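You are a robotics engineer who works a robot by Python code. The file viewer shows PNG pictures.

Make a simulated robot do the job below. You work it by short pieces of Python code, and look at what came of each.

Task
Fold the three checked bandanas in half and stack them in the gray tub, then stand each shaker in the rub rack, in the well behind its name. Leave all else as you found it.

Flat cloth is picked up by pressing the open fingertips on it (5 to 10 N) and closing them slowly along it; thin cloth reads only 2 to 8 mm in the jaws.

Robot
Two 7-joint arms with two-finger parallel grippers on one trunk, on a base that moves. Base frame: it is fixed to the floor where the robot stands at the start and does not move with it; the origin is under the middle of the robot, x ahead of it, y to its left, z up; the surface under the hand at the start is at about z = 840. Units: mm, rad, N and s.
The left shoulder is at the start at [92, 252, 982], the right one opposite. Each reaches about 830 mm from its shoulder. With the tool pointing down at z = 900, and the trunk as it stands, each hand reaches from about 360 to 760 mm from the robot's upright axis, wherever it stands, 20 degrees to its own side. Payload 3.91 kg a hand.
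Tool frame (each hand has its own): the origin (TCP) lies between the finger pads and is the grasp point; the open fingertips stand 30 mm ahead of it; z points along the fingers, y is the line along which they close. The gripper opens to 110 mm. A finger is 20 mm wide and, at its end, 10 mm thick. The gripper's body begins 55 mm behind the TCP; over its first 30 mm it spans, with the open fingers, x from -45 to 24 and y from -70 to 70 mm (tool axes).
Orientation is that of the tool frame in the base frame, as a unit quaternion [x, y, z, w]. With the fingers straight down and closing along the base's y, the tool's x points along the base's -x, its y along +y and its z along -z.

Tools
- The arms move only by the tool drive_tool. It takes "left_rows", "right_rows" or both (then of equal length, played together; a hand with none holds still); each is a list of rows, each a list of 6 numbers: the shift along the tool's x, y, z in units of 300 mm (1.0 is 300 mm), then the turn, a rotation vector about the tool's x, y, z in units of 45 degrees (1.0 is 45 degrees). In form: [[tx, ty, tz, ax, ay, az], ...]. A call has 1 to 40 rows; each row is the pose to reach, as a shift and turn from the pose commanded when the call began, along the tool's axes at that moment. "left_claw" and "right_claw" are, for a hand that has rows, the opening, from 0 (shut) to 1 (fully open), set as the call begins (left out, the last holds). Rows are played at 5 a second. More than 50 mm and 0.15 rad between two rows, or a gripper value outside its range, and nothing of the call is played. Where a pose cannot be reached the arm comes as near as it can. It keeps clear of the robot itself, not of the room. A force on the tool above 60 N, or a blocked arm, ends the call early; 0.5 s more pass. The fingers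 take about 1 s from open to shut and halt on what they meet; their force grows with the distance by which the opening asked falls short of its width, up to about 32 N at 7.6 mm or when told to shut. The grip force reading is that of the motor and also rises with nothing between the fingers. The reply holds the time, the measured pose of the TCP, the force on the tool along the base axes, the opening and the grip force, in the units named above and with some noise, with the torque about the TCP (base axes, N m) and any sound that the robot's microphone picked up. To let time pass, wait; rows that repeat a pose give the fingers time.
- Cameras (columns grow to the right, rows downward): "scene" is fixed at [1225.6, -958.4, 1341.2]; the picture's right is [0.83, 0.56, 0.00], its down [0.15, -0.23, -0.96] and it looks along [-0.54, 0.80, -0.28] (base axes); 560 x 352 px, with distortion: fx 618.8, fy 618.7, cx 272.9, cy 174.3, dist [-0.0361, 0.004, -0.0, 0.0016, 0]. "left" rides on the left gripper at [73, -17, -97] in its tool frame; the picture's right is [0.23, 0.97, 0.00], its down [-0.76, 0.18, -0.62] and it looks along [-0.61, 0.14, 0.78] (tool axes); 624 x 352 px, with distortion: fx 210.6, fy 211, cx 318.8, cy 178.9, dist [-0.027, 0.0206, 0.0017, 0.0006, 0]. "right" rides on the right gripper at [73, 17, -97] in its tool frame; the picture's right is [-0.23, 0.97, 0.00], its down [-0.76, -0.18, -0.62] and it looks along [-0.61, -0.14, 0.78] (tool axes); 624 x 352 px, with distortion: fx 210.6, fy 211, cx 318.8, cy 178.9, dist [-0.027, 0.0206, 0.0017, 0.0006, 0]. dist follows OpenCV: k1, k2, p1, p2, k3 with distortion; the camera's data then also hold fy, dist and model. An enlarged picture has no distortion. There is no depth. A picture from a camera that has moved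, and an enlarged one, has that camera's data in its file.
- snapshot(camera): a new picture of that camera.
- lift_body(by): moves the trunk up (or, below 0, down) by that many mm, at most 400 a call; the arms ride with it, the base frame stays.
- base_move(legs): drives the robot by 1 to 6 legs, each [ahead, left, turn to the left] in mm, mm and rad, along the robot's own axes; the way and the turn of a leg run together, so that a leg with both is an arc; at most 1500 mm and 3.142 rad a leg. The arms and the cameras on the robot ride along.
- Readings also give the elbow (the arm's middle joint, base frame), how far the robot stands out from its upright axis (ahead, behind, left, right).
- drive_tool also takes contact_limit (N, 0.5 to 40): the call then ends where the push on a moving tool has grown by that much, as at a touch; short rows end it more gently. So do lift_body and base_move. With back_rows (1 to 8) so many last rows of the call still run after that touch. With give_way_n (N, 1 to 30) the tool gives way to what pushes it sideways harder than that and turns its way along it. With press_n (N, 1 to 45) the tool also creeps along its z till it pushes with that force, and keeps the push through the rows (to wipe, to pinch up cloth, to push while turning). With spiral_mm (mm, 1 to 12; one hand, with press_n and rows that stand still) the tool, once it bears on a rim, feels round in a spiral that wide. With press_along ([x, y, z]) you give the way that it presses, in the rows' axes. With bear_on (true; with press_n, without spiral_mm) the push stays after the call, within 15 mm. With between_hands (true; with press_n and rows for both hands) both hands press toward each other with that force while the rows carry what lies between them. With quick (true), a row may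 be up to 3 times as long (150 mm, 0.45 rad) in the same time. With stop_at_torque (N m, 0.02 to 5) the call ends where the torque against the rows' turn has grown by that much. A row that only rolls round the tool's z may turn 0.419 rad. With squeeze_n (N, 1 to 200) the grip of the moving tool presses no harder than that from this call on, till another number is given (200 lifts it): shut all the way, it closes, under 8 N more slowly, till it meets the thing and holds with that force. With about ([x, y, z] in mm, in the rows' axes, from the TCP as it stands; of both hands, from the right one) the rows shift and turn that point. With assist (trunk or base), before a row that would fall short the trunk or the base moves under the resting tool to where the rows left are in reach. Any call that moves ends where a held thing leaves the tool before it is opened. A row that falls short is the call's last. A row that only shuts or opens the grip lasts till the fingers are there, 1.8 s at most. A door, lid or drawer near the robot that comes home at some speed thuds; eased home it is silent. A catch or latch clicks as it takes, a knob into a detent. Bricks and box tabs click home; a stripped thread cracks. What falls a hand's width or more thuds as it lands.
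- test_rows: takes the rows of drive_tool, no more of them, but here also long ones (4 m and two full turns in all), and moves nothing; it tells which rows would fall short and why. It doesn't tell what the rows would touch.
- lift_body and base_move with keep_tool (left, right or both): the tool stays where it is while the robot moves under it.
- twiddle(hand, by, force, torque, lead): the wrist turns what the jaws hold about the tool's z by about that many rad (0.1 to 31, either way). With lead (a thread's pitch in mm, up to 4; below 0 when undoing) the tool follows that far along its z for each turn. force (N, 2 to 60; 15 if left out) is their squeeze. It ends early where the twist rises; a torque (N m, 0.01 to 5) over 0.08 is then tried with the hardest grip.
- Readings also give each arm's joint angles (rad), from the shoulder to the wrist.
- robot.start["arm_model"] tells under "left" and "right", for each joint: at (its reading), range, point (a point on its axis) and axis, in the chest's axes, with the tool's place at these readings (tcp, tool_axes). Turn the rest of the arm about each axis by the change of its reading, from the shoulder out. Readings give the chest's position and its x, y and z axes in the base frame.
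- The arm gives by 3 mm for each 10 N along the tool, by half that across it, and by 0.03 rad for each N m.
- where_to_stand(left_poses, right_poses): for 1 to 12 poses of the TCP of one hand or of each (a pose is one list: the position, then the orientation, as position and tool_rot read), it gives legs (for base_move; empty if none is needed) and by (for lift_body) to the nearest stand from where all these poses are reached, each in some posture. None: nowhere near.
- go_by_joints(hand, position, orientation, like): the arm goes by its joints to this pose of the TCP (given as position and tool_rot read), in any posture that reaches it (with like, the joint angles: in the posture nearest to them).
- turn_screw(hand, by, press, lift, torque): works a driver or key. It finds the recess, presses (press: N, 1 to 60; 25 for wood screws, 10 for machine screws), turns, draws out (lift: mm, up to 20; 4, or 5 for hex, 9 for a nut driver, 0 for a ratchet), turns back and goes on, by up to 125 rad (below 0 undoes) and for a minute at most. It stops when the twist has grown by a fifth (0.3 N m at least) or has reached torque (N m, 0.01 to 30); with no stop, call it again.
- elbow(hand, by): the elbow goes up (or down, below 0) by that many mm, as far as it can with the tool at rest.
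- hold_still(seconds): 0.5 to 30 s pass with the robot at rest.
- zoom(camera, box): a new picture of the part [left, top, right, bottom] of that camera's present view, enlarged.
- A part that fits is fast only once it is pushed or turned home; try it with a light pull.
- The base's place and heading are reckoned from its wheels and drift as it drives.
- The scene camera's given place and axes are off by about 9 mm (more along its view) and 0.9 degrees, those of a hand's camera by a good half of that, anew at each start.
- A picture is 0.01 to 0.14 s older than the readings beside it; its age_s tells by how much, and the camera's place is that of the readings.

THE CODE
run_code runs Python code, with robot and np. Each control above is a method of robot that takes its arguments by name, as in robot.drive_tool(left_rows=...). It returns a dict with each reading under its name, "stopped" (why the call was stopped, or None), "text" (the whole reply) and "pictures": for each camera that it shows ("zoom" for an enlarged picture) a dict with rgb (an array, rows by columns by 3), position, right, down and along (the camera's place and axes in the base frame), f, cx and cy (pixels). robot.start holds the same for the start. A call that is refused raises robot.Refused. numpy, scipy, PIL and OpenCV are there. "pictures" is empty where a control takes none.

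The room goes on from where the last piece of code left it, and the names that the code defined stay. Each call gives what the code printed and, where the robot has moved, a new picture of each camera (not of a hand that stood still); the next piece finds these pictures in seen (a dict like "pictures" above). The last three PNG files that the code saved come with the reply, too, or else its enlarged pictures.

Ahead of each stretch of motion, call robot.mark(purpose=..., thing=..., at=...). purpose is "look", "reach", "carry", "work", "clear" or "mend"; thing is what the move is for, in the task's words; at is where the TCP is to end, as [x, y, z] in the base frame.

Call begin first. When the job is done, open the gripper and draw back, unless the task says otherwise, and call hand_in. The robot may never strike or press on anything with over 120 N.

Request:
begin()

```text
The code runs in /workdir/runs/start0.
time_s: 0.0
left_position: [405.4, 307.6, 1031.2]
left_tool_rot: [0.0, 1.0, 0.0, -0.002]
left_wrist_force: [0.0, 0.0, 0.0]
left_wrist_torque: [0.0, 0.0, 0.0]
left_grip_width: 110.0
left_gripper_force: 0.1
left_joint angles: [2.894, 1.08, -1.611, 1.99, 2.122, -1.941, 1.009]
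left_elbow: [235.0, 531.0, 1097.3]
right_position: [354.3, -84.0, 1073.1]
right_tool_rot: [-0.002, 1.0, -0.001, -0.001]
right_wrist_force: [0.0, 0.0, 0.0]
right_wrist_torque: [0.0, 0.0, 0.0]
right_grip_width: 110.0
right_gripper_force: 0.1
right_joint angles: [2.789, 0.461, -1.288, 1.906, -0.874, 1.855, -1.52]
right_elbow: [347.0, -374.0, 1159.0]
trunk travel left (down, up): [-241.0, 274.0]
robot x, y, heading: [0.9, -1.1, -0.001]
stands out: [460.0, 320.0, 600.0, 440.0]
chest position: [75.3, -0.1, 994.0]
chest axes: [[0.8017, 0.0, -0.5978], [0.0, 1.0, 0.0], [0.5978, 0.0, 0.8017]]
at 0 s; pictures: scene, right, left
```

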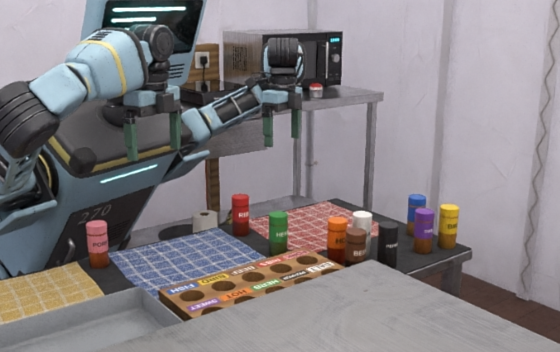

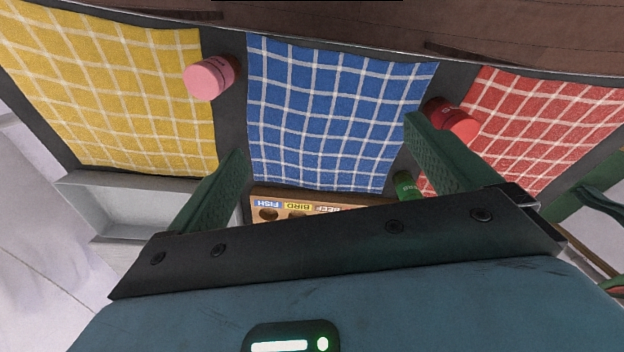

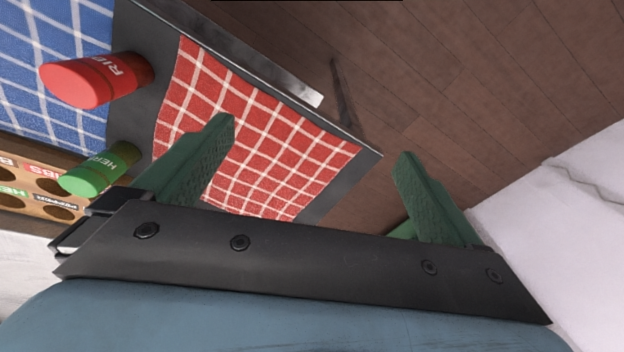

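```python
import numpy as np, cv2
from PIL import Image
print(robot.start.keys())
for k,v in robot.start['pictures'].items():
    print(k,{a:(b if a!='rgb' else b.shape) for a,b in v.items()})
print(robot.start['arm_model'])
def sv(p,name,s=1):
    im=Image.fromarray(np.asarray(p['rgb'] if isinstance(p,dict) else p).astype(np.uint8))
    if s!=1: im=im.resize((int(im.width*s),int(im.height*s)),Image.LANCZOS)
    im.save(name)
z1=robot.zoom(camera='scene',box=[140,220,360,352])['pictures']['zoom']
z2=robot.zoom(camera='scene',box=[300,180,480,290])['pictures']['zoom']
z3=robot.zoom(camera='scene',box=[0,200,240,352])['pictures']['zoom']
print({a:(b if a!='rgb' else b.shape) for a,b in z1.items()})
```

```text
dict_keys(['stopped', 'text', 'time_s', 'left_position', 'left_tool_rot', 'left_wrist_force', 'left_wrist_torque', 'left_grip_width', 'left_gripper_force', 'left_joint angles', 'left_elbow', 'right_position', 'right_tool_rot', 'right_wrist_force', 'right_wrist_torque', 'right_grip_width', 'right_gripper_force', 'right_joint angles', 'right_elbow', 'trunk travel left (down, up)', 'robot x, y, heading', 'stands out', 'chest position', 'chest axes', 'pictures', 'arm_model'])
scene {'position': array([1225.6, -958.4, 1341.2]), 'right': array([0.8297, 0.5583, 0.    ]), 'down': array([ 0.1542, -0.2292, -0.9611]), 'along': array([-0.5365,  0.7974, -0.2762]), 'f': 618.8, 'cx': 272.9, 'cy': 174.3, 'fy': 618.7, 'dist': array([-0.0361,  0.004 , -0.    ,  0.0016,  0.    ]), 'model': 'radial', 'age_s': 0.029, 'rgb': (352, 560, 3)}
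right {'position': array([ 280.4,  -67.4, 1170.9]), 'right': array([ 2.233e-01,  9.747e-01, -8.000e-04]), 'down': array([ 0.7624, -0.1743,  0.6231]), 'along': array([ 0.6073, -0.1398, -0.7821]), 'f': 210.6, 'cx': 318.8, 'cy': 178.9, 'fy': 211.0, 'dist': array([-0.027 ,  0.0206,  0.0017,  0.0006,  0.    ]), 'model': 'radial', 'age_s': 0.049, 'rgb': (352, 624, 3)}
left {'position': array([ 332.6,  289.6, 1129.3]), 'right': array([-0.227 ,  0.9739,  0.0022]), 'down': array([0.7647, 0.1769, 0.6196]), 'along': array([ 0.6031,  0.1423, -0.7849]), 'f': 210.6, 'cx': 318.8, 'cy': 178.9, 'fy': 211.0, 'dist': array([-0.027 ,  0.0206,  0.0017,  0.0006,  0.    ]), 'model': 'radial', 'age_s': 0.027, 'rgb': (352, 624, 3)}
{'left': {'at': [2.89341, 1.08036, -1.61094, 1.99002, 2.12162, -1.94063, 1.00828], 'range': [[-1.15192, 2.96706], [-0.40143, 2.56563], [-2.56563, 2.56563], [0.03491, 2.51327], [-2.86234, 2.86234], [-2.00713, 2.00713], [-3.00197, 3.00197]], 'point': [[20.0, 182.0, 0.0], [20.0, 252.0, 0.0], [31.6, 340.1, 45.6], [66.2, 531.4, 177.3], [90.8, 472.3, 257.7], [129.7, 307.5, 380.0], [162.3, 307.5, 335.7]], 'axis': [[0.0, -1.0, 0.0], [-0.9694, 0.0, 0.2456], [-0.1157, -0.8821, -0.4566], [0.9599, 0.0189, -0.2798], [-0.1862, 0.789, -0.5855], [-0.6811, -0.5332, -0.5018], [-0.593, -0.0004, 0.8052]], 'slides': [False, False, False, False, False, False, False], 'tcp': [242.3, 307.6, 227.0], 'tool_axes': [[-0.8052, 0.0002, -0.593], [-0.0001, 1.0, 0.0005], [0.593, 0.0004, -0.8052]]}, 'right': {'at': [2.78921, 0.46112, -1.28875, 1.90607, -0.87371, 1.85546, -1.51983], 'range': [[-1.15192, 2.96706], [-0.40143, 2.56563], [-2.56563, 2.56563], [0.03491, 2.51327], [-2.86234, 2.86234], [-2.00713, 2.00713], [-3.00197, 3.00197]], 'point': [[20.0, -182.0, 0.0], [20.0, -252.0, 0.0], [50.9, -296.4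, 83.9], [119.5, -374.3, 294.6], [106.6, -284.1, 342.3], [62.9, -83.9, 382.6], [95.7, -83.9, 338.5]], 'axis': [[0.0, -1.0, 0.0], [0.9385, 0.0, -0.3452], [0.3091, -0.4449, 0.8405], [-0.9442, -0.2493, 0.2153], [-0.2091, 0.9587, 0.1929], [-0.8013, -0.0549, -0.5957], [0.5967, -0.0014, -0.8025]], 'slides': [False, False, False, False, False, False, False], 'tcp': [176.2, -84.1, 230.2], 'tool_axes': [[-0.8025, -0.004, -0.5967], [-0.0023, 1.0, -0.0035], [0.5967, -0.0014, -0.8025]]}}
{'position': array([1225.6, -958.4, 1341.2]), 'right': array([0.8297, 0.5583, 0.    ]), 'down': array([ 0.1542, -0.2292, -0.9611]), 'along': array([-0.5365,  0.7974, -0.2762]), 'f': 1567.8, 'cx': 338.7, 'cy': -109.4, 'age_s': 0.029, 'rgb': (350, 560, 3)}
at 0 s; pictures: 002_zoom.png, 003_zoom.png, 004_zoom.png
```

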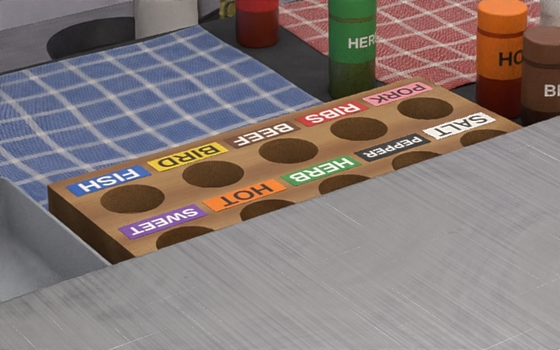

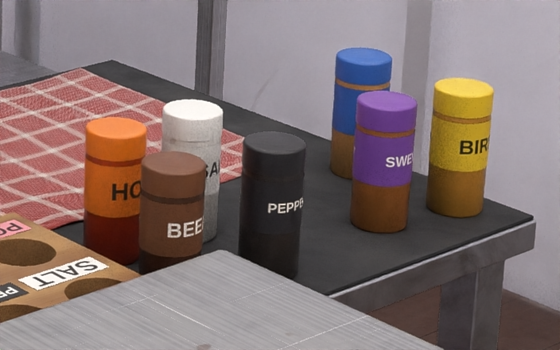

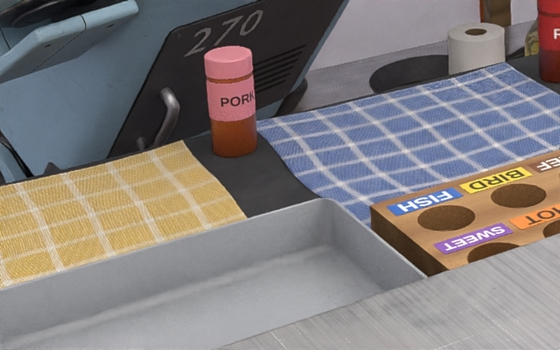

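```python
def undist(p,uv):
    uv=np.asarray(uv,float).reshape(-1,2)
    K=np.array([[p['f'],0,p['cx']],[0,p.get('fy',p['f']),p['cy']],[0,0,1]])
    d=np.asarray(p.get('dist',np.zeros(5)),float)
    return cv2.undistortPoints(uv.reshape(-1,1,2),K,d).reshape(-1,2)
def ray(p,uv):
    n=undist(p,uv)
    d=n[:,:1]*np.asarray(p['right'])+n[:,1:]*np.asarray(p['down'])+np.asarray(p['along'])
    return d/np.linalg.norm(d,axis=1,keepdims=True)
def onz(p,uv,z):
    d=ray(p,uv); o=np.asarray(p['position'],float)
    t=(z-o[2])/d[:,2]
    return o+d*t[:,None]
def proj(p,P):
    P=np.asarray(P,float).reshape(-1,3)-np.asarray(p['position'])
    x=P@np.asarray(p['right']);y=P@np.asarray(p['down']);z=P@np.asarray(p['along'])
    z=np.where(z>1e-3,z,np.nan)
    x=x/z;y=y/z
    d=np.asarray(p.get('dist',np.zeros(5)),float)
    r2=x*x+y*y
    k=1+d[0]*r2+d[1]*r2*r2+d[4]*r2**3
    xd=x*k+2*d[2]*x*y+d[3]*(r2+2*x*x); yd=y*k+d[2]*(r2+2*y*y)+2*d[3]*x*y
    return np.stack([p['f']*xd+p['cx'],p.get('fy',p['f'])*yd+p['cy']],1)
def tri(obs):
    A=np.zeros((3,3));b=np.zeros(3)
    for p,uv in obs:
        d=ray(p,uv)[0];M=np.eye(3)-np.outer(d,d);A+=M;b+=M@np.asarray(p['position'])
    X=np.linalg.solve(A,b)
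    res=[np.linalg.norm(np.cross(X-np.asarray(p['position']),ray(p,uv)[0])) for p,uv in obs]
    return X,np.round(res,1)
def ortho(p,z,x0,x1,y0,y1,s=1.0,grid=50,name=None):
    # picture: up = +x, left = +y
    W=int((y1-y0)*s);H=int((x1-x0)*s)
    ys=y1-(np.arange(W)+.5)/s; xs=x1-(np.arange(H)+.5)/s
    Y,X=np.meshgrid(ys,xs)
    uv=proj(p,np.stack([X.ravel(),Y.ravel(),np.full(X.size,z)],1))
    uv=np.nan_to_num(uv,nan=-100)
    im=cv2.remap(np.asarray(p['rgb']).astype(np.uint8),uv[:,0].reshape(H,W).astype(np.float32),uv[:,1].reshape(H,W).astype(np.float32),cv2.INTER_CUBIC)
    im=im.copy()
    if grid:
        ov=im.copy()
        for x in range(int(np.ceil(x0/grid))*grid,int(x1)+1,grid):
            r=int((x1-x)*s);cv2.line(ov,(0,r),(W,r),(0,255,255),1)
        for y in range(int(np.ceil(y0/grid))*grid,int(y1)+1,grid):
            c=int((y1-y)*s);cv2.line(ov,(c,0),(c,H),(0,255,255),1)
        im=cv2.addWeighted(im,.7,ov,.3,0)
        for x in range(int(np.ceil(x0/grid))*grid,int(x1)+1,grid):
            cv2.putText(im,str(x),(2,int((x1-x)*s)-2),0,.4,(255,255,0),1)
        for y in range(int(np.ceil(y0/grid))*grid,int(y1)+1,grid):
            cv2.putText(im,str(y),(int((y1-y)*s)+2,12),0,.4,(255,255,0),1)
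    if name: Image.fromarray(im).save(name)
    return im
P0=robot.start['pictures']
ortho(P0['scene'],840,200,850,-650,700,1,name='a.png')
ortho(P0['right'],840,200,850,-650,700,1,name='b.png')
ortho(P0['left'],840,200,850,-650,700,1,name='c.png');
```

```text
at 0 s; pictures: a.png, b.png, c.png
```

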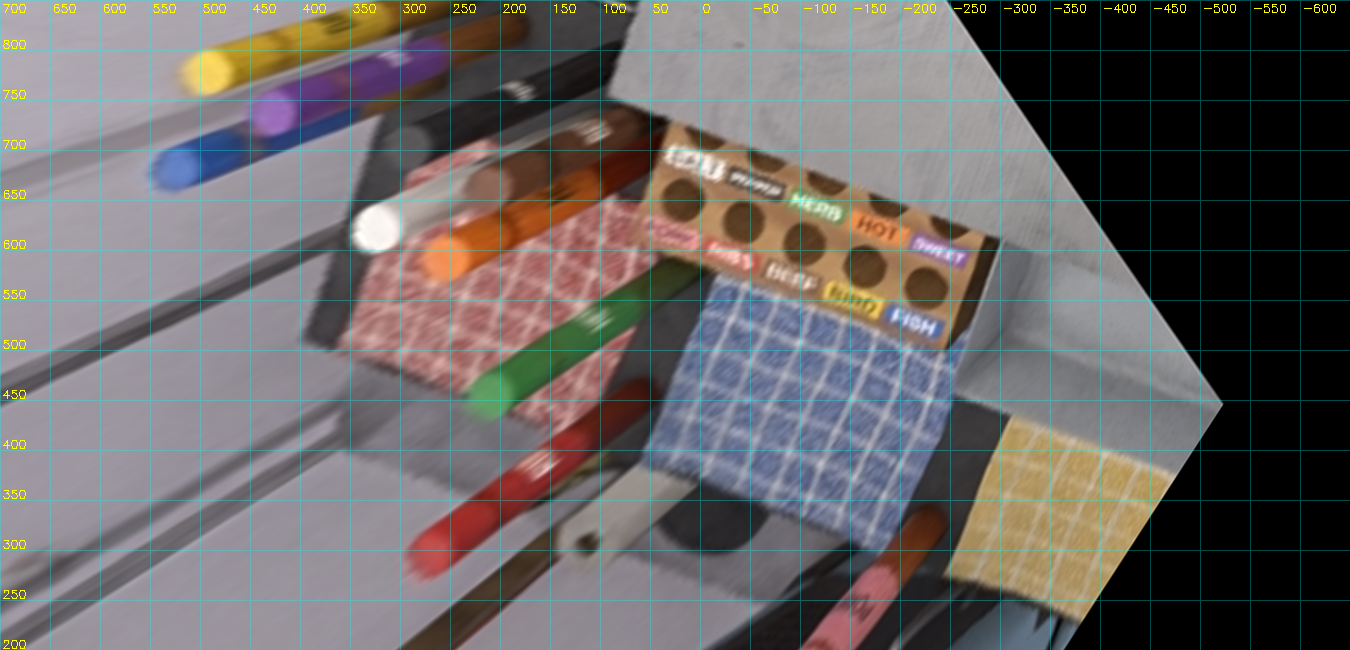

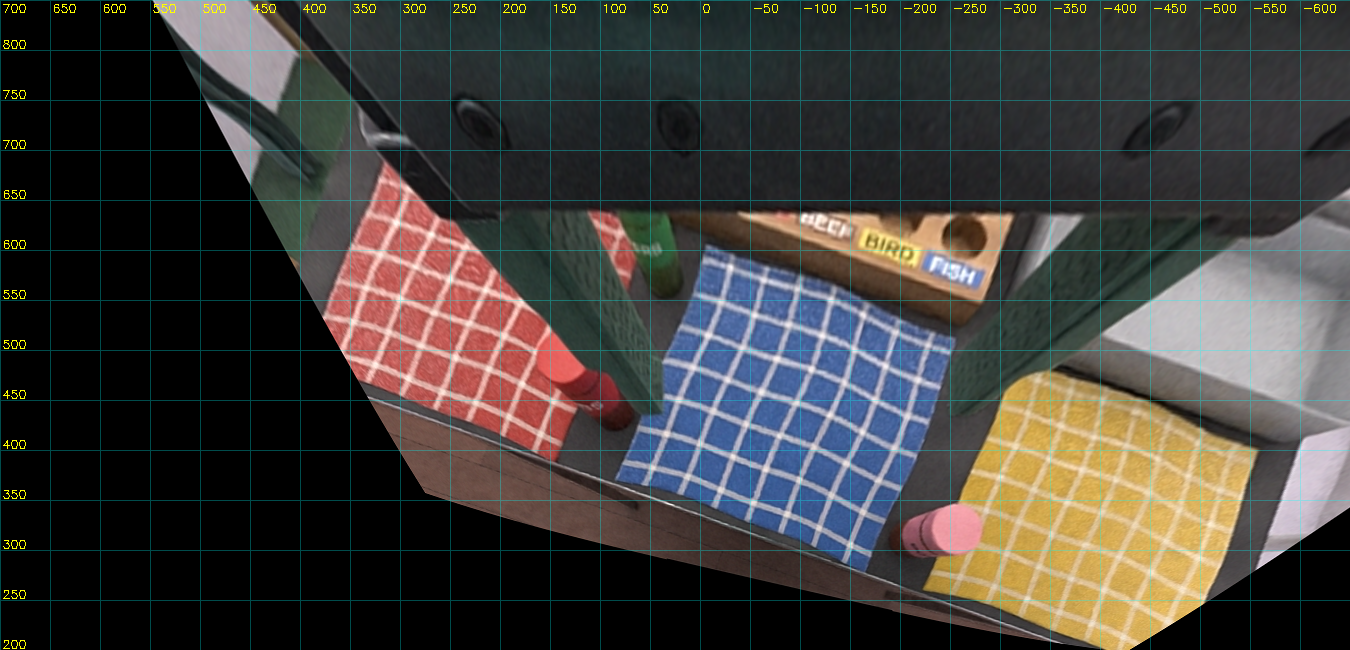

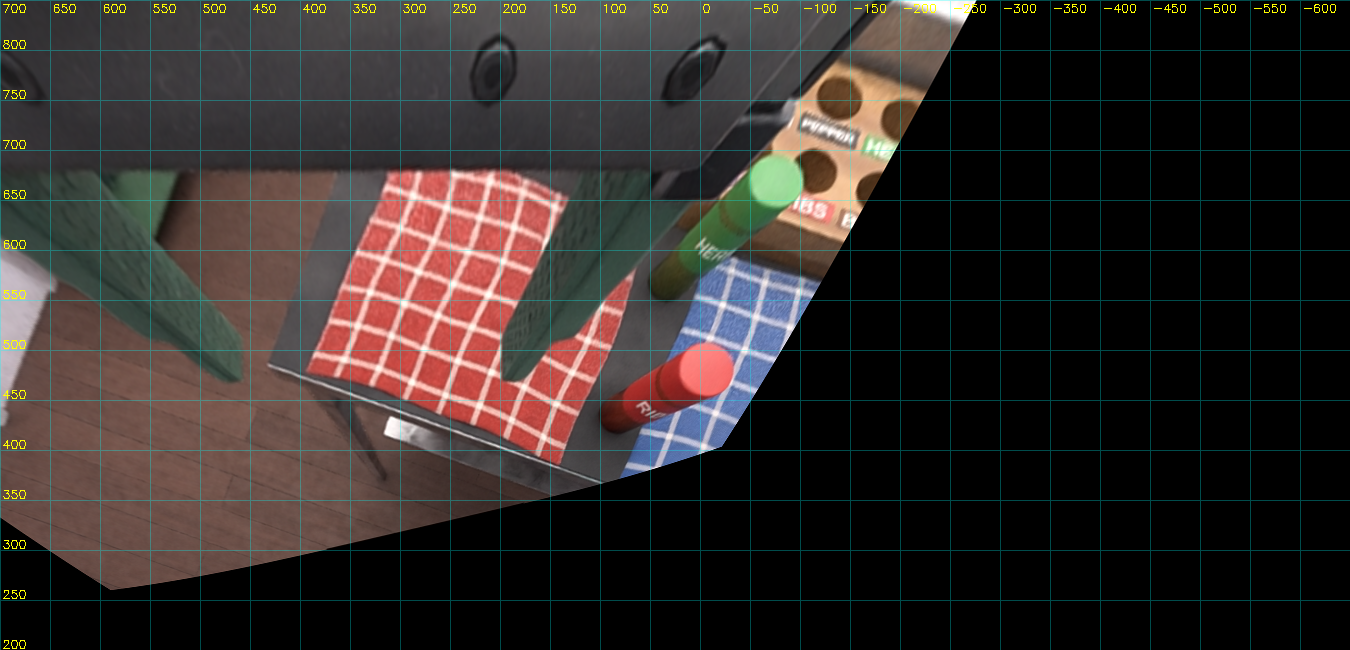

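```python
Z={}
Z['r1']=robot.zoom(camera='right',box=[0,0,312,176])['pictures']['zoom']
Z['r2']=robot.zoom(camera='right',box=[0,130,260,280])['pictures']['zoom']
Z['r3']=robot.zoom(camera='right',box=[200,20,540,230])['pictures']['zoom']
```

```text
at 0 s; pictures: 005_zoom.png, 006_zoom.png, 007_zoom.png
```

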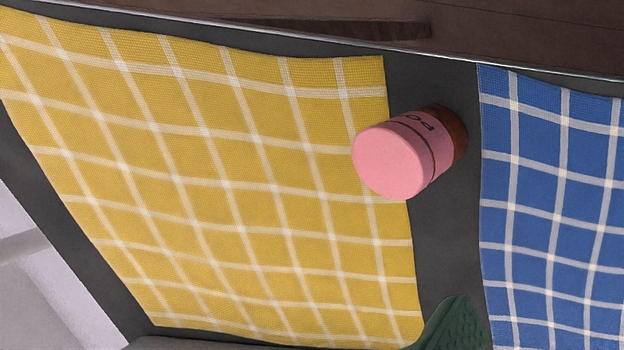

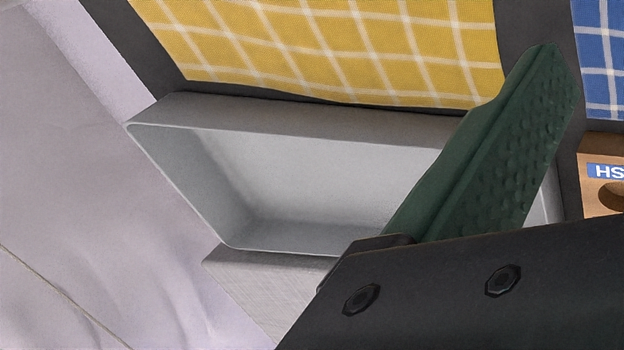

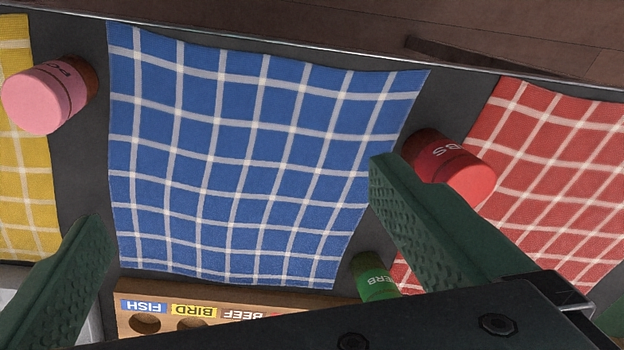

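```python
Z['l1']=robot.zoom(camera='left',box=[0,100,220,270])['pictures']['zoom']
Z['l2']=robot.zoom(camera='left',box=[100,10,420,240])['pictures']['zoom']
sv(P0['scene'],'a.png',2.4)
sv(Z['l1'],'b.png',1.5);sv(Z['l2'],'c.png',1.5)
```

```text
at 0 s; pictures: a.png, b.png, c.png
```

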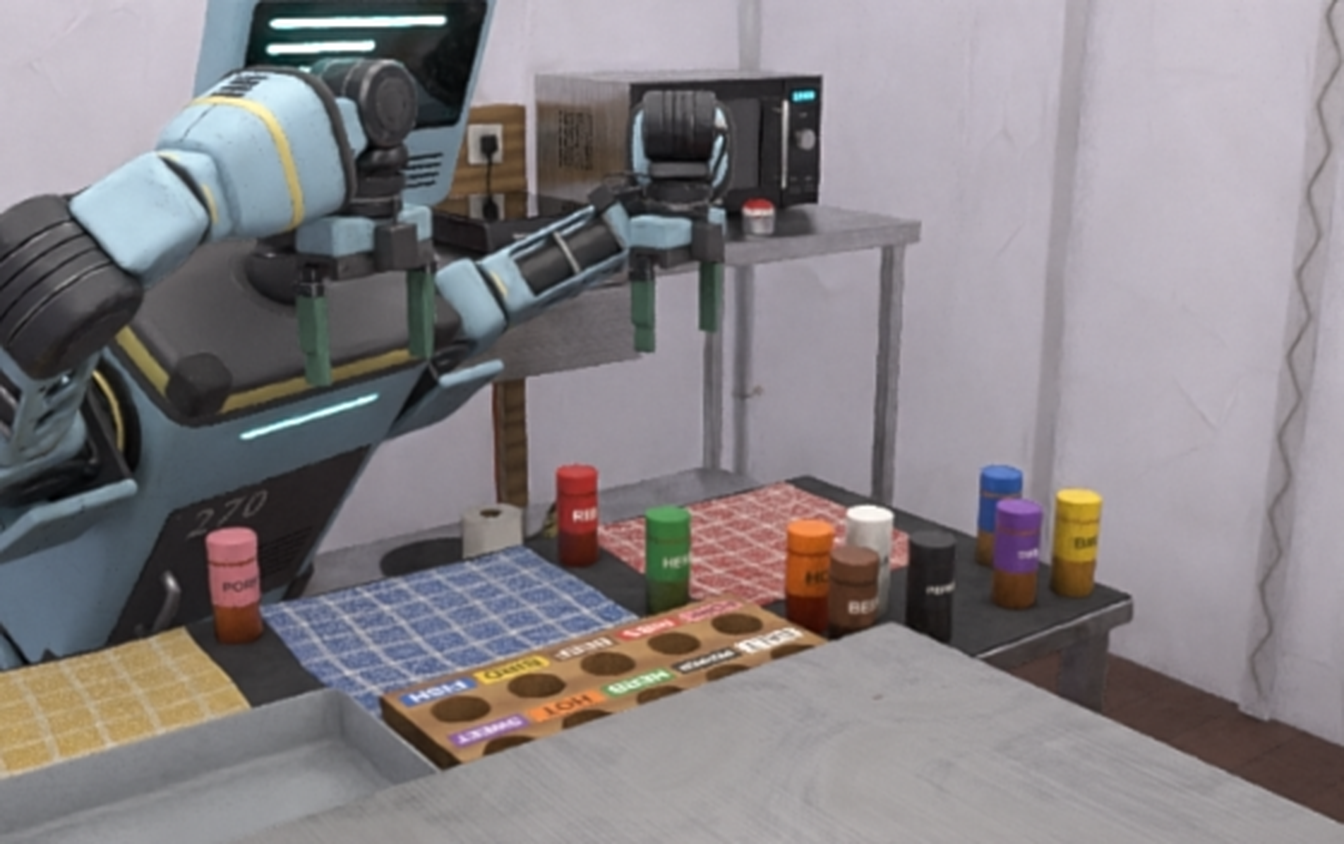

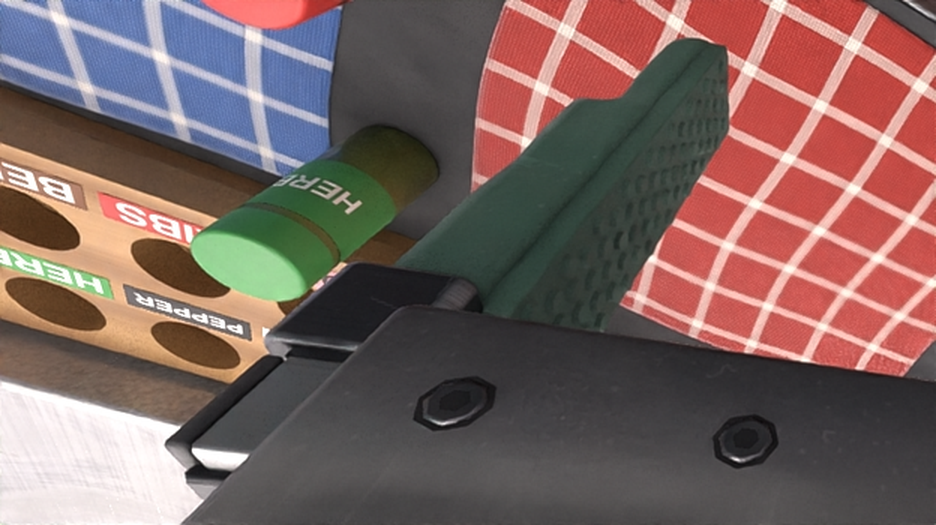

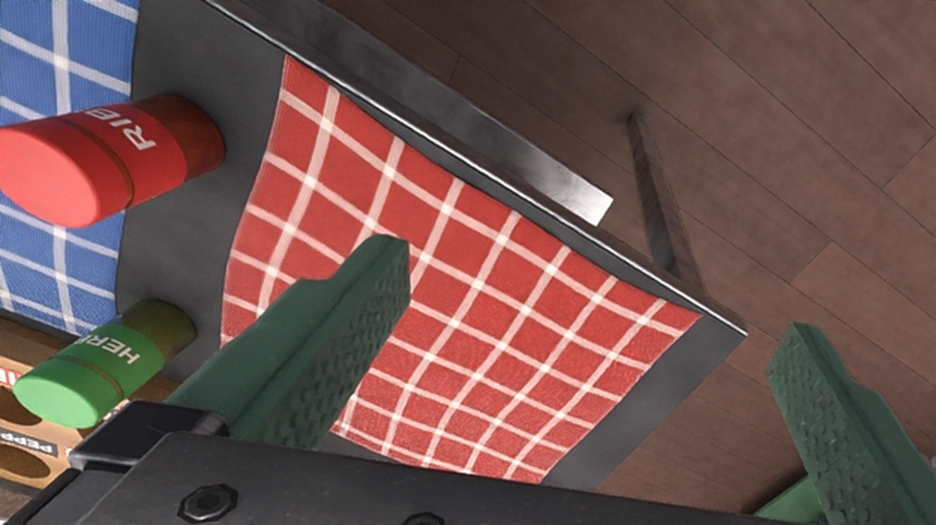

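```python
TH=np.radians(-19.3)
A=np.array([np.cos(TH),np.sin(TH),0]);B=np.array([-np.sin(TH),np.cos(TH),0]);UP=np.array([0,0,1.])
RT=np.stack([A,B,UP],1)
def T(P): return np.asarray(P,float)@RT      # base -> table axes
def W(P): return np.asarray(P,float)@RT.T    # table axes -> base
def tcam(p):
    q=dict(p)
    for k in ('position','right','down','along'): q[k]=T(p[k])
    return q
np.set_printoptions(precision=1,suppress=True,linewidth=150)
S=P0['scene']
for z in (840,880,920,960,1000,1040):
    print(z,'scene',T(onz(S,[[115,352],[372,260],[560,343]],z))[:,:2].ravel(),'right',T(onz(Z['r2'],[[203,262],[223,243],[275,346]],z))[:,:2].ravel(),'left',T(onz(Z['l1'],[[0,378/1.5],[170/1.5,430/1.5]],z))[:,:2].ravel())
ortho(tcam(S),840,200,900,-450,750,1.1,name='a.png')
ortho(tcam(P0['right']),840,200,900,-450,750,1.1,name='b.png')
ortho(tcam(P0['left']),840,200,900,-450,750,1.1,name='c.png');
```

```text
840 scene [ 695.6 -208.5  686.1  333.8 1075.6  339. ] right [ 830.  -523.7  790.1 -482.1 1028.9 -535.4] left [865.9   2.1 877.9  91.9]
880 scene [ 757.7 -231.7  748.9  267.3 1107.4  272.1] right [ 764.3 -456.9  729.3 -420.3  939.2 -467.2] left [776.4  54.8 786.7 132.2]
920 scene [ 819.7 -254.9  811.8  200.8 1139.1  205.2] right [ 698.7 -390.   668.4 -358.5  849.5 -398.9] left [686.8 107.5 695.5 172.5]
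960 scene [ 881.8 -278.2  874.6  134.3 1170.9  138.3] right [ 633.1 -323.2  607.6 -296.7  759.8 -330.7] left [597.3 160.2 604.3 212.8]
1000 scene [ 943.9 -301.4  937.5   67.8 1202.6   71.4] right [ 567.4 -256.4  546.8 -234.9  670.1 -262.5] left [507.7 212.9 513.  253. ]
1040 scene [1006.  -324.6 1000.3    1.3 1234.4    4.4] right [ 501.8 -189.6  486.  -173.1  580.4 -194.2] left [418.1 265.6 421.8 293.3]
at 0 s; pictures: a.png, b.png, c.png
```

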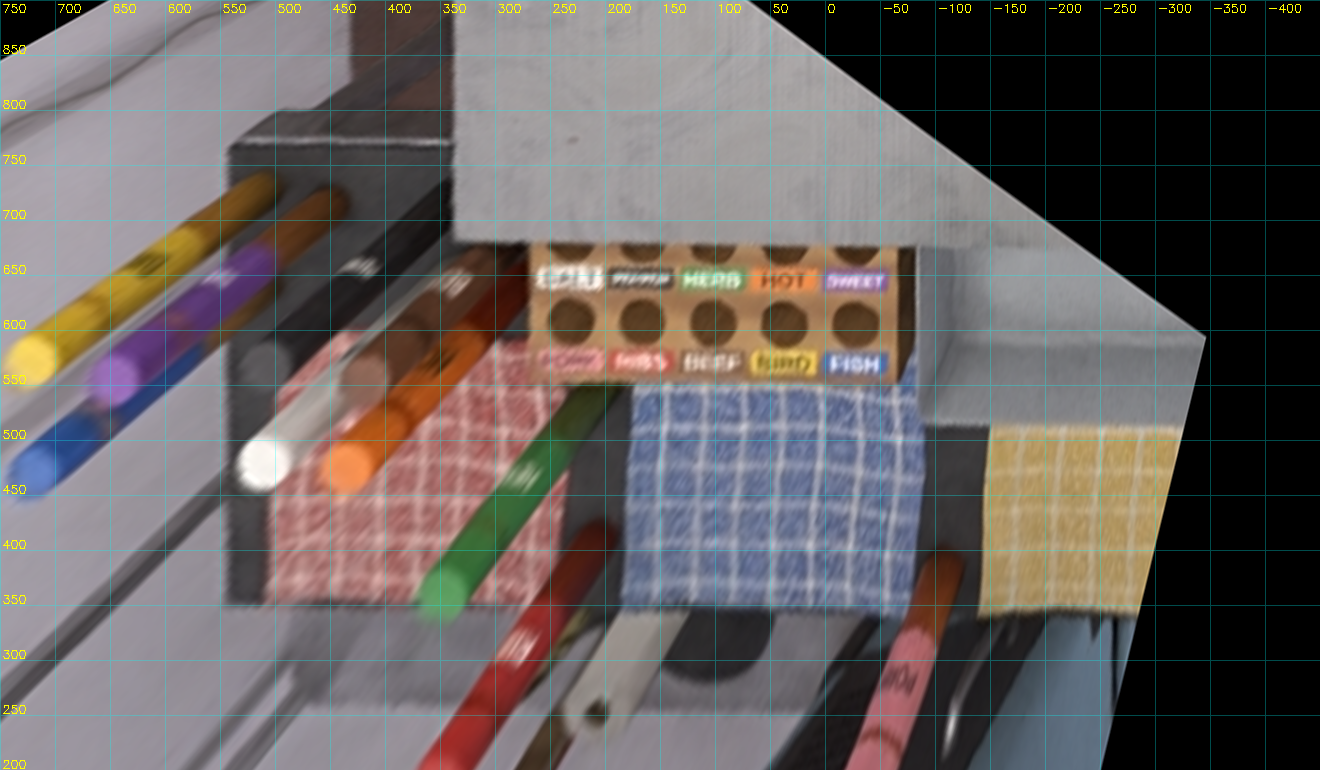

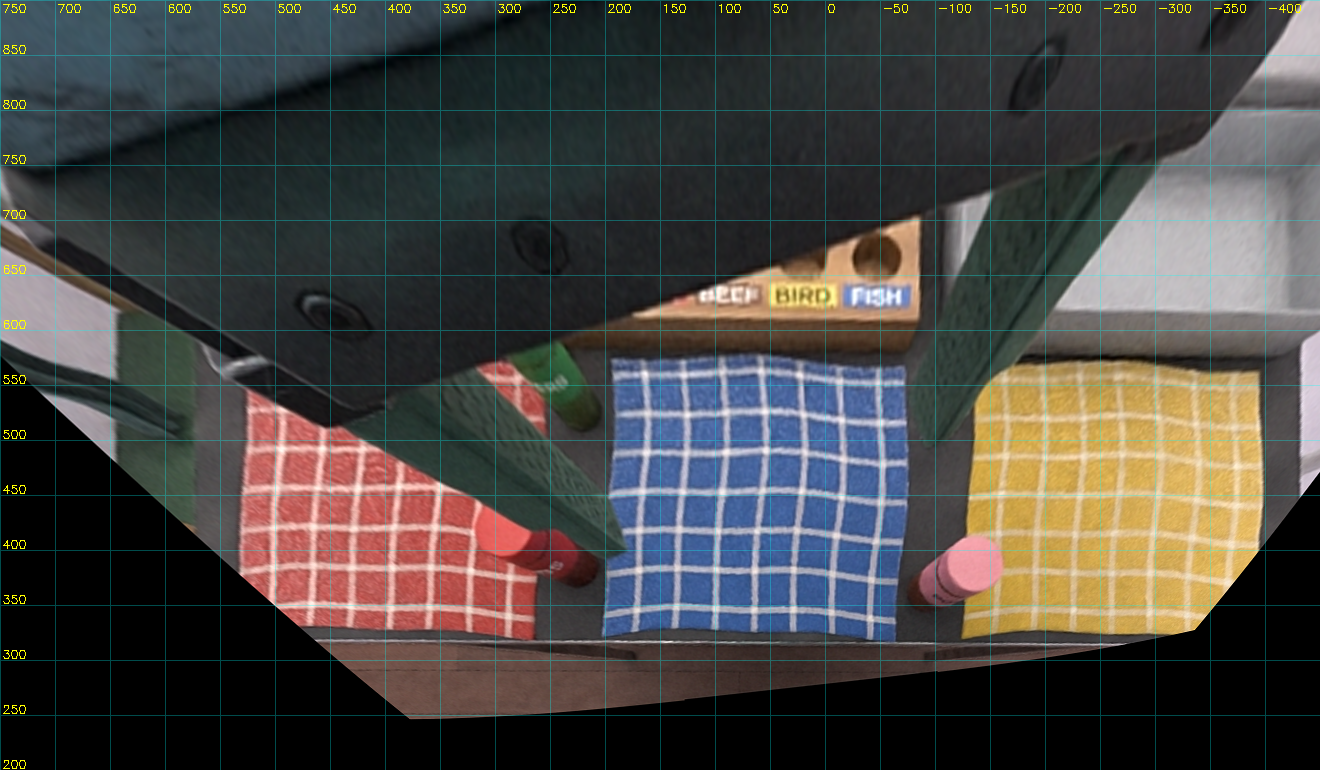

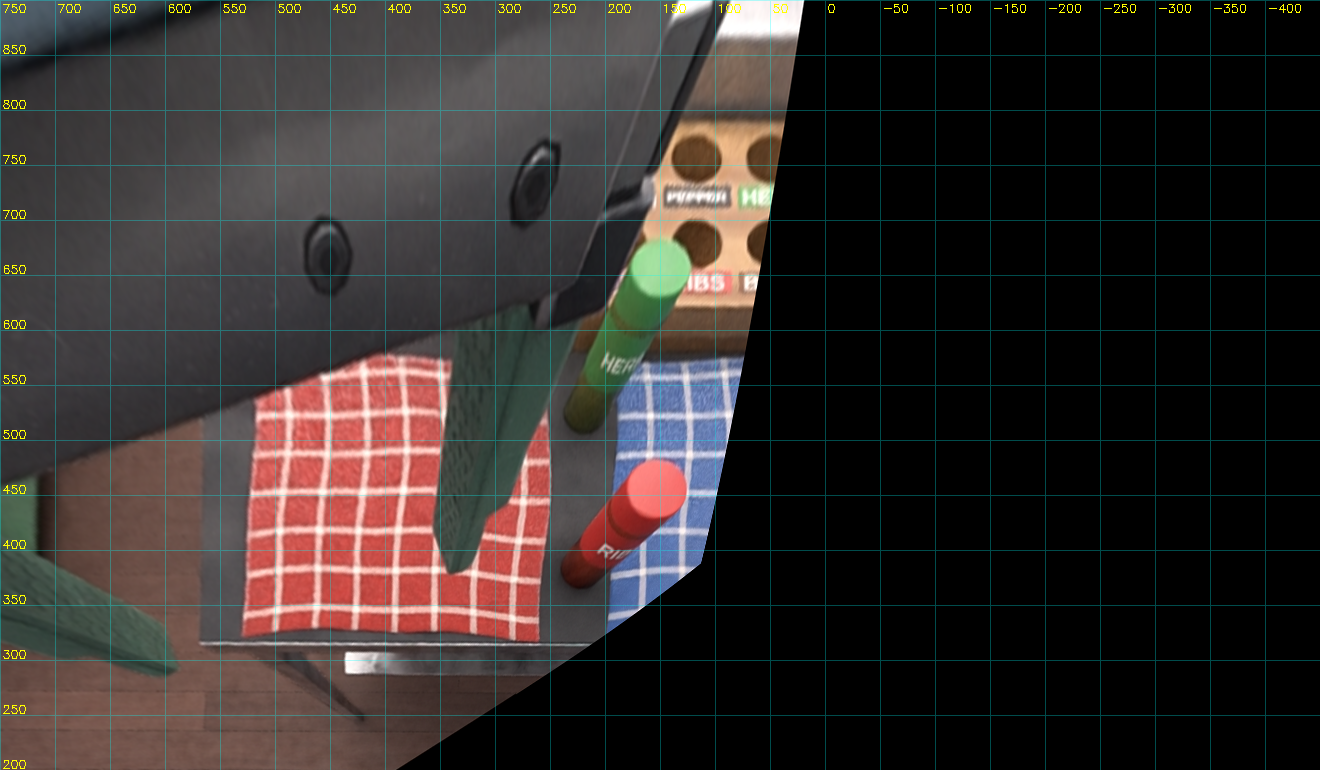

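```python
def mosaic(cam,box,k=3):
    # sharp picture of the box (pixels of the plain view) from enlarged tiles, as one pinhole picture
    Wd,Hd=(560,352) if cam=='scene' else (624,352)
    tw,th=Wd/k,Hd/k
    l,t,r,b=box
    nx=max(1,int(np.ceil((r-l-tw)/(tw*.88)))+1);ny=max(1,int(np.ceil((b-t-th)/(th*.88)))+1)
    tiles=[]
    for y in np.linspace(t,max(t,b-th),ny):
        for x in np.linspace(l,max(l,r-tw),nx):
            x=min(x,Wd-tw);y=min(y,Hd-th)
            tiles.append(robot.zoom(camera=cam,box=[int(x),int(y),int(x+tw),int(y+th)])['pictures']['zoom'])
    f=np.mean([q['f'] for q in tiles])
    x0=min((0-q['cx'])/q['f'] for q in tiles);x1=max((q['rgb'].shape[1]-q['cx'])/q['f'] for q in tiles)
    y0=min((0-q['cy'])/q['f'] for q in tiles);y1=max((q['rgb'].shape[0]-q['cy'])/q['f'] for q in tiles)
    Wm,Hm=int((x1-x0)*f),int((y1-y0)*f)
    out=np.zeros((Hm,Wm,3),np.uint8)
    cx,cy=-x0*f,-y0*f
    for q in tiles:
        s=f/q['f'];M=np.array([[s,0,cx-s*q['cx']],[0,s,cy-s*q['cy']]])
        w=cv2.warpAffine(np.asarray(q['rgb']).astype(np.uint8),M,(Wm,Hm),flags=cv2.INTER_CUBIC,borderMode=cv2.BORDER_REPLICATE)
        m=cv2.warpAffine(np.ones(q['rgb'].shape[:2],np.uint8),M,(Wm,Hm),flags=cv2.INTER_NEAREST)>0
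        out[m]=w[m]
    q=tiles[0]
    return dict(rgb=out,position=q['position'],right=q['right'],down=q['down'],along=q['along'],f=f,cx=cx,cy=cy)
MS0=mosaic('scene',[0,170,490,352],3)
MR0=mosaic('right',[0,0,624,260],2.2)
ML0=mosaic('left',[0,0,420,270],2.5)
sv(MS0,'a.png');sv(MR0,'b.png');sv(ML0,'c.png')
print(MS0['rgb'].shape,MR0['rgb'].shape,ML0['rgb'].shape)
```

```text
(543, 1468, 3) (568, 1343, 3) (670, 1031, 3)
at 0 s; pictures: a.png, b.png, c.png
```

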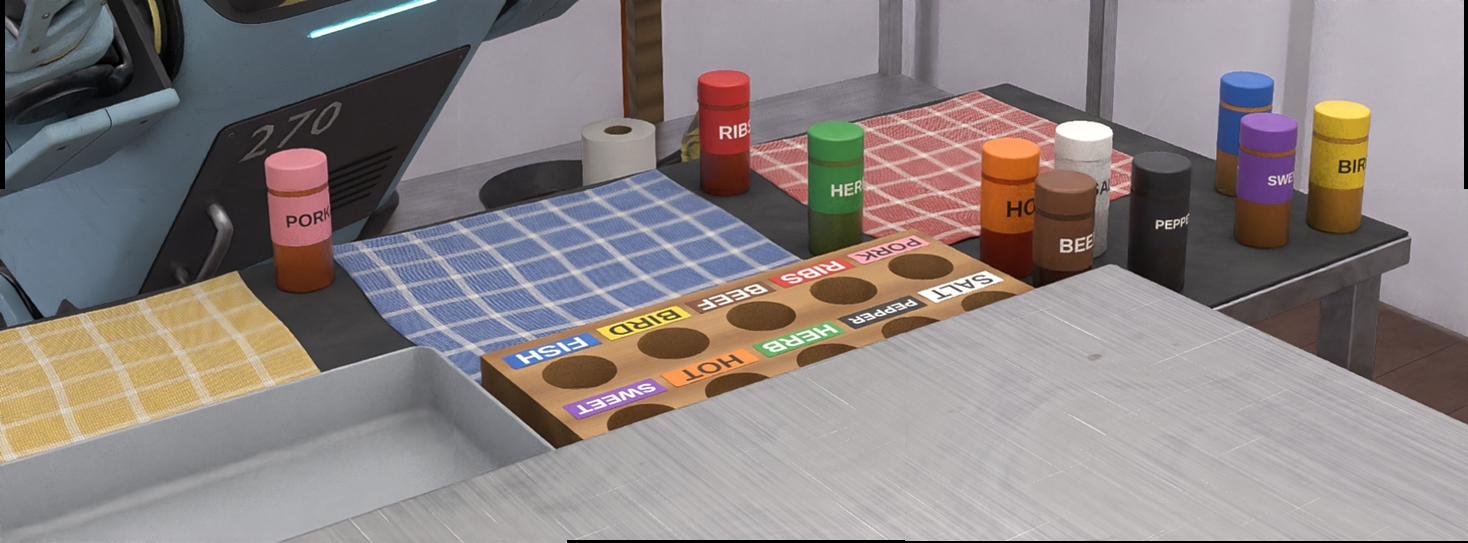

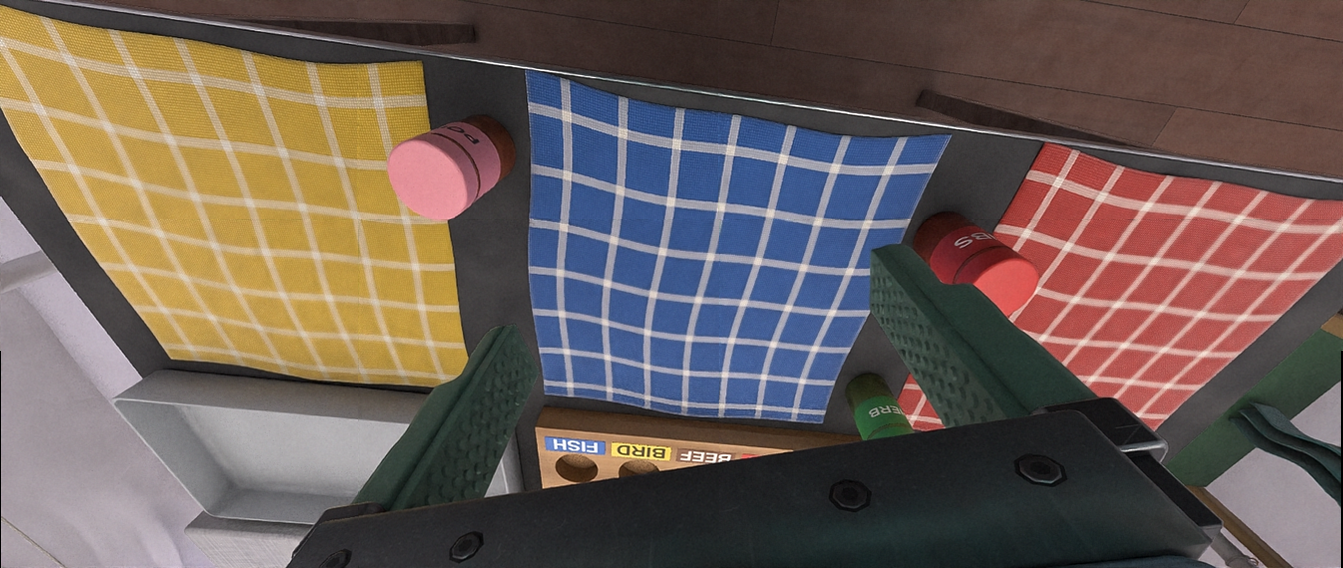

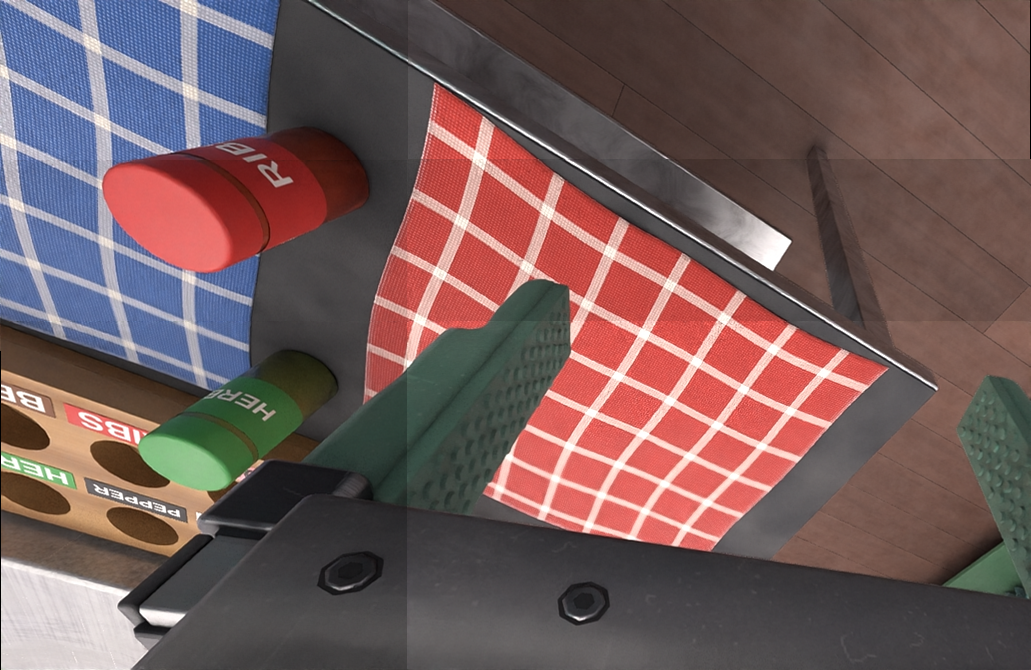

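```python
from scipy.optimize import least_squares
from scipy.spatial.transform import Rotation as Ro, Slerp
def adj(p,d):
    # d: shift (camera axes, mm) and turn (camera axes, rad)
    C=np.stack([p['right'],p['down'],p['along']],1)
    q=dict(p);q['position']=np.asarray(p['position'])+C@d[:3]
    C2=C@Ro.from_rotvec(d[3:]).as_matrix()
    q['right'],q['down'],q['along']=C2[:,0],C2[:,1],C2[:,2]
    return q
obs={'bl_nr':[('s',333,246),('r',527,70)],'bl_nl':[('s',656,169),('r',951,135)],'y_nl':[('s',235,271),('r',422,61)],
'r_nl':[('s',977,91),('l',888,368)],'t_nl':[('s',1006,84),('l',937,388)],'r_nr':[('r',1045,142),('l',436,84)],
'pork':[('s',296,158),('r',428,178)],'ribs':[('s',723,78),('l',167,216),('r',1000,281)],'herb':[('s',835,130),('l',185,461)],
'hfish':[('s',579,372),('r',577,467)],'rack_nr':[('s',482,354),('r',535,428)],'hribs':[('s',843,290),('l',130,464)]}
zp={'bl_nr':842,'bl_nl':842,'y_nl':842,'r_nl':842,'r_nr':842,'t_nl':840}
cams={'s':MS0,'r':MR0,'l':ML0};ck=['s','r','l'];names=list(obs)
X0=np.array([tri([(cams[c],[u,v]) for c,u,v in obs[n]])[0] for n in names])
def res(x):
    d=x[:18].reshape(3,6);X=x[18:].reshape(-1,3);r=[]
    cs={c:adj(cams[c],d[i]) for i,c in enumerate(ck)}
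    for n,P in zip(names,X):
        for c,u,v in obs[n]: r+=list((proj(cs[c],P)[0]-[u,v])/1.5)
        if n in zp: r.append((P[2]-zp[n])/3)
    r+=list(d[0,:3]/7)+list(d[0,3:]/.01)
    for i in (1,2): r+=list(d[i,:3]/3.5)+list(d[i,3:]/.006)
    return np.array(r)
sol=least_squares(res,np.r_[np.zeros(18),X0.ravel()],x_scale='jac')
D=dict(zip(ck,sol.x[:18].reshape(3,6)))
for c in ck: print(c,D[c][:3],np.degrees(D[c][3:]))
for n,P in zip(names,sol.x[18:].reshape(-1,3)): print(n,T(P))
print('cost',sol.cost)
s_,r_,l_=[adj(cams[c],D[c]) for c in ck]
for z in (880,885,890,895):
    print(z,'tub scene',T(onz(s_,[[0,463],[415,346],[437,351],[553,447]],z))[:,:2].ravel(),'right',T(onz(r_,[[113,400],[425,420],[208,516],[310,525]],z))[:,:2].ravel())
print('tub foot',T(onz(r_,[[160,369],[430,393]],840)))
for n,uv in dict(hot=(1011,147),beef=(1066,179),salt=(1083,129),pepper=(1162,161),fish=(1247,79),sweet=(1269,121),bird=(1342,109)).items():
    print(n,T(onz(s_,uv,927))[0])
print('far corner',T(onz(s_,[1409,235],840)))
```

```text
s [ 1.5 -0.5  4.5] [ 0.5 -0.1 -0. ]
r [-1.2  3.  -4.4] [ 0.1 -0.2  0. ]
l [-0.3 -0.3  1.8] [-0.3  0.1  0.1]
bl_nr [316.6 -63.8 842.2]
bl_nl [321.  201.9 841.8]
y_nl [ 318.8 -129.2  840.3]
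r_nl [321.9 531.8 841.3]
t_nl [317.3 570.  839.1]
r_nr [317.6 264.  842.8]
pork [360.1 -97.1 926.8]
ribs [382.7 223.7 926.2]
herb [524.  221.4 925.9]
hfish [636.2 -43.9 868.3]
rack_nr [586.1 -79.2 869.9]
hribs [634.8 144.  867.5]
cost 16.19898339840279
880 tub scene [ 571.8 -335.8  573.1 -114.   586.4 -106.8  721.9 -107. ] right [ 583.5 -427.1  577.4 -170.2  744.9 -433.3  749.2 -331.6]
885 tub scene [ 581.6 -337.5  582.9 -118.2  596.  -111.   730.1 -111.2] right [ 578.5 -419.4  572.5 -166.9  737.1 -425.5  741.4 -325.5]
890 tub scene [ 591.4 -339.3  592.6 -122.3  605.6 -115.2  738.2 -115.4] right [ 573.5 -411.7  567.6 -163.5  729.4 -417.7  733.6 -319.4]
895 tub scene [ 601.1 -341.   602.4 -126.5  615.2 -119.5  746.3 -119.6] right [ 568.5 -404.   562.7 -160.2  721.7 -409.9  725.8 -313.4]
tub foot [[ 579.4 -421.4  840. ]
 [ 580.7 -183.9  840. ]]
hot [623.9 293.3 927. ]
beef [689.3 280.8 927. ]
salt [626.3 357.7 927. ]
pepper [702.7 354.2 927. ]
fish [617.9 536.1 927. ]
sweet [691.3 473.5 927. ]
bird [704.9 535.6 927. ]
far corner [[751.1 561.4 840. ]]
at 0 s; pictures: none, as the robot has not moved
```

```python
def Rtool(yaw=0,tilt=0,tdir=0):
    # in table axes. yaw (deg) about the vertical, 0: tool x = -a, y = +b. tilt (deg): fingers lean toward heading tdir (0 = +a)
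    R0=np.array([[-1,0,0],[0,1,0],[0,0,-1.]])
    R=Ro.from_euler('z',yaw,degrees=True).as_matrix()@R0
    ax=np.array([np.sin(np.radians(tdir)),-np.cos(np.radians(tdir)),0])
    return Ro.from_rotvec(ax*np.radians(tilt)).as_matrix()@R
def pose7(p,R): return list(map(float,W(p)))+list(map(float,Ro.from_matrix(RT@R).as_quat()))
print(Rtool(-90),Rtool(0,30)[:,2])
for nm,L,Rr in [
 ('blue',[pose7([447,155,868],Rtool(-90)),pose7([447,155,1040],Rtool(-90))],[pose7([447,-25,868],Rtool(90)),pose7([447,-25,1040],Rtool(90))]),
 ('tub',[pose7([720,-175,880],Rtool(-90)),pose7([447,-175,868],Rtool(-90))],[pose7([720,-355,880],Rtool(90)),pose7([447,-355,868],Rtool(90))]),
 ('tub2',[pose7([720,-175,1000],Rtool(-90,20)),pose7([610,-175,880],Rtool(-90,20)),pose7([447,-175,868],Rtool(-90))],[pose7([720,-355,1000],Rtool(90,20)),pose7([610,-355,880],Rtool(90,20)),pose7([447,-355,868],Rtool(90))])]:
    r=robot.where_to_stand(left_poses=L,right_poses=Rr);print(nm,r['text'])
AM=robot.start['arm_model']
def fk(h,q):
    m=AM[h];R=np.eye(3);t=np.zeros(3);pts=[]
    for i in range(7):
        ax=np.array(m['axis'][i]);ax/=np.linalg.norm(ax);p=np.array(m['point'][i])
        pts.append(R@p+t)
        Ri=Ro.from_rotvec(ax*(q[i]-m['at'][i])).as_matrix()
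        t=R@(p-Ri@p)+t;R=R@Ri
    return R@np.array(m['tcp'])+t,R@np.array(m['tool_axes']).T,pts
st=robot.start
C=np.array(st['chest axes']).T;c=np.array(st['chest position'])
for h in ('left','right'):
    p,R,pts=fk(h,st[h+'_joint angles']);print(C@p+c,C@R,C@pts[3]+c,C@pts[5]+c)
print(st['text'])
```

```text
[[-0.  1.  0.]
 [ 1.  0.  0.]
 [ 0.  0. -1.]] [ 0.5  0.  -0.9]
blue legs: []
by: 0.0
tub legs: [[150.0, -150.0, 0.0], [0.0, 0.0, -0.524]]
by: 200.0
tub2 legs: [[75.0, -150.0, 0.0], [0.0, 0.0, -0.524]]
by: 100.0
[ 405.1  307.4 1031.3] [[-1. -0. -0.]
 [-0.  1.  0.]
 [ 0.  0. -1.]] [ 234.4  531.2 1096.7] [ 406.3  307.3 1221.3]
[ 354.1  -84.  1073.3] [[-1. -0. -0.]
 [-0.  1. -0.]
 [ 0. -0. -1.]] [ 347.3 -374.4 1158.7] [ 354.3  -84.  1263.3]
time_s: 0.0
left_position: [405.4, 307.6, 1031.2]
left_tool_rot: [0.0, 1.0, 0.0, -0.002]
left_wrist_force: [0.0, 0.0, 0.0]
left_wrist_torque: [0.0, 0.0, 0.0]
left_grip_width: 110.0
left_gripper_force: 0.1
left_joint angles: [2.894, 1.08, -1.611, 1.99, 2.122, -1.941, 1.009]
left_elbow: [235.0, 531.0, 1097.3]
right_position: [354.3, -84.0, 1073.1]
right_tool_rot: [-0.002, 1.0, -0.001, -0.001]
right_wrist_force: [0.0, 0.0, 0.0]
right_wrist_torque: [0.0, 0.0, 0.0]
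right_grip_width: 110.0
right_gripper_force: 0.1
right_joint angles: [2.789, 0.461, -1.288, 1.906, -0.874, 1.855, -1.52]
right_elbow: [347.0, -374.0, 1159.0]
trunk travel left (down, up): [-241.0, 274.0]
robot x, y, heading: [0.9, -1.1, -0.001]
stands out: [460.0, 320.0, 600.0, 440.0]
chest position: [75.3, -0.1, 994.0]
chest axes: [[0.8017, 0.0, -0.5978], [0.0, 1.0, 0.0], [0.5978, 0.0, 0.8017]]
at 0 s; pictures: scene
```

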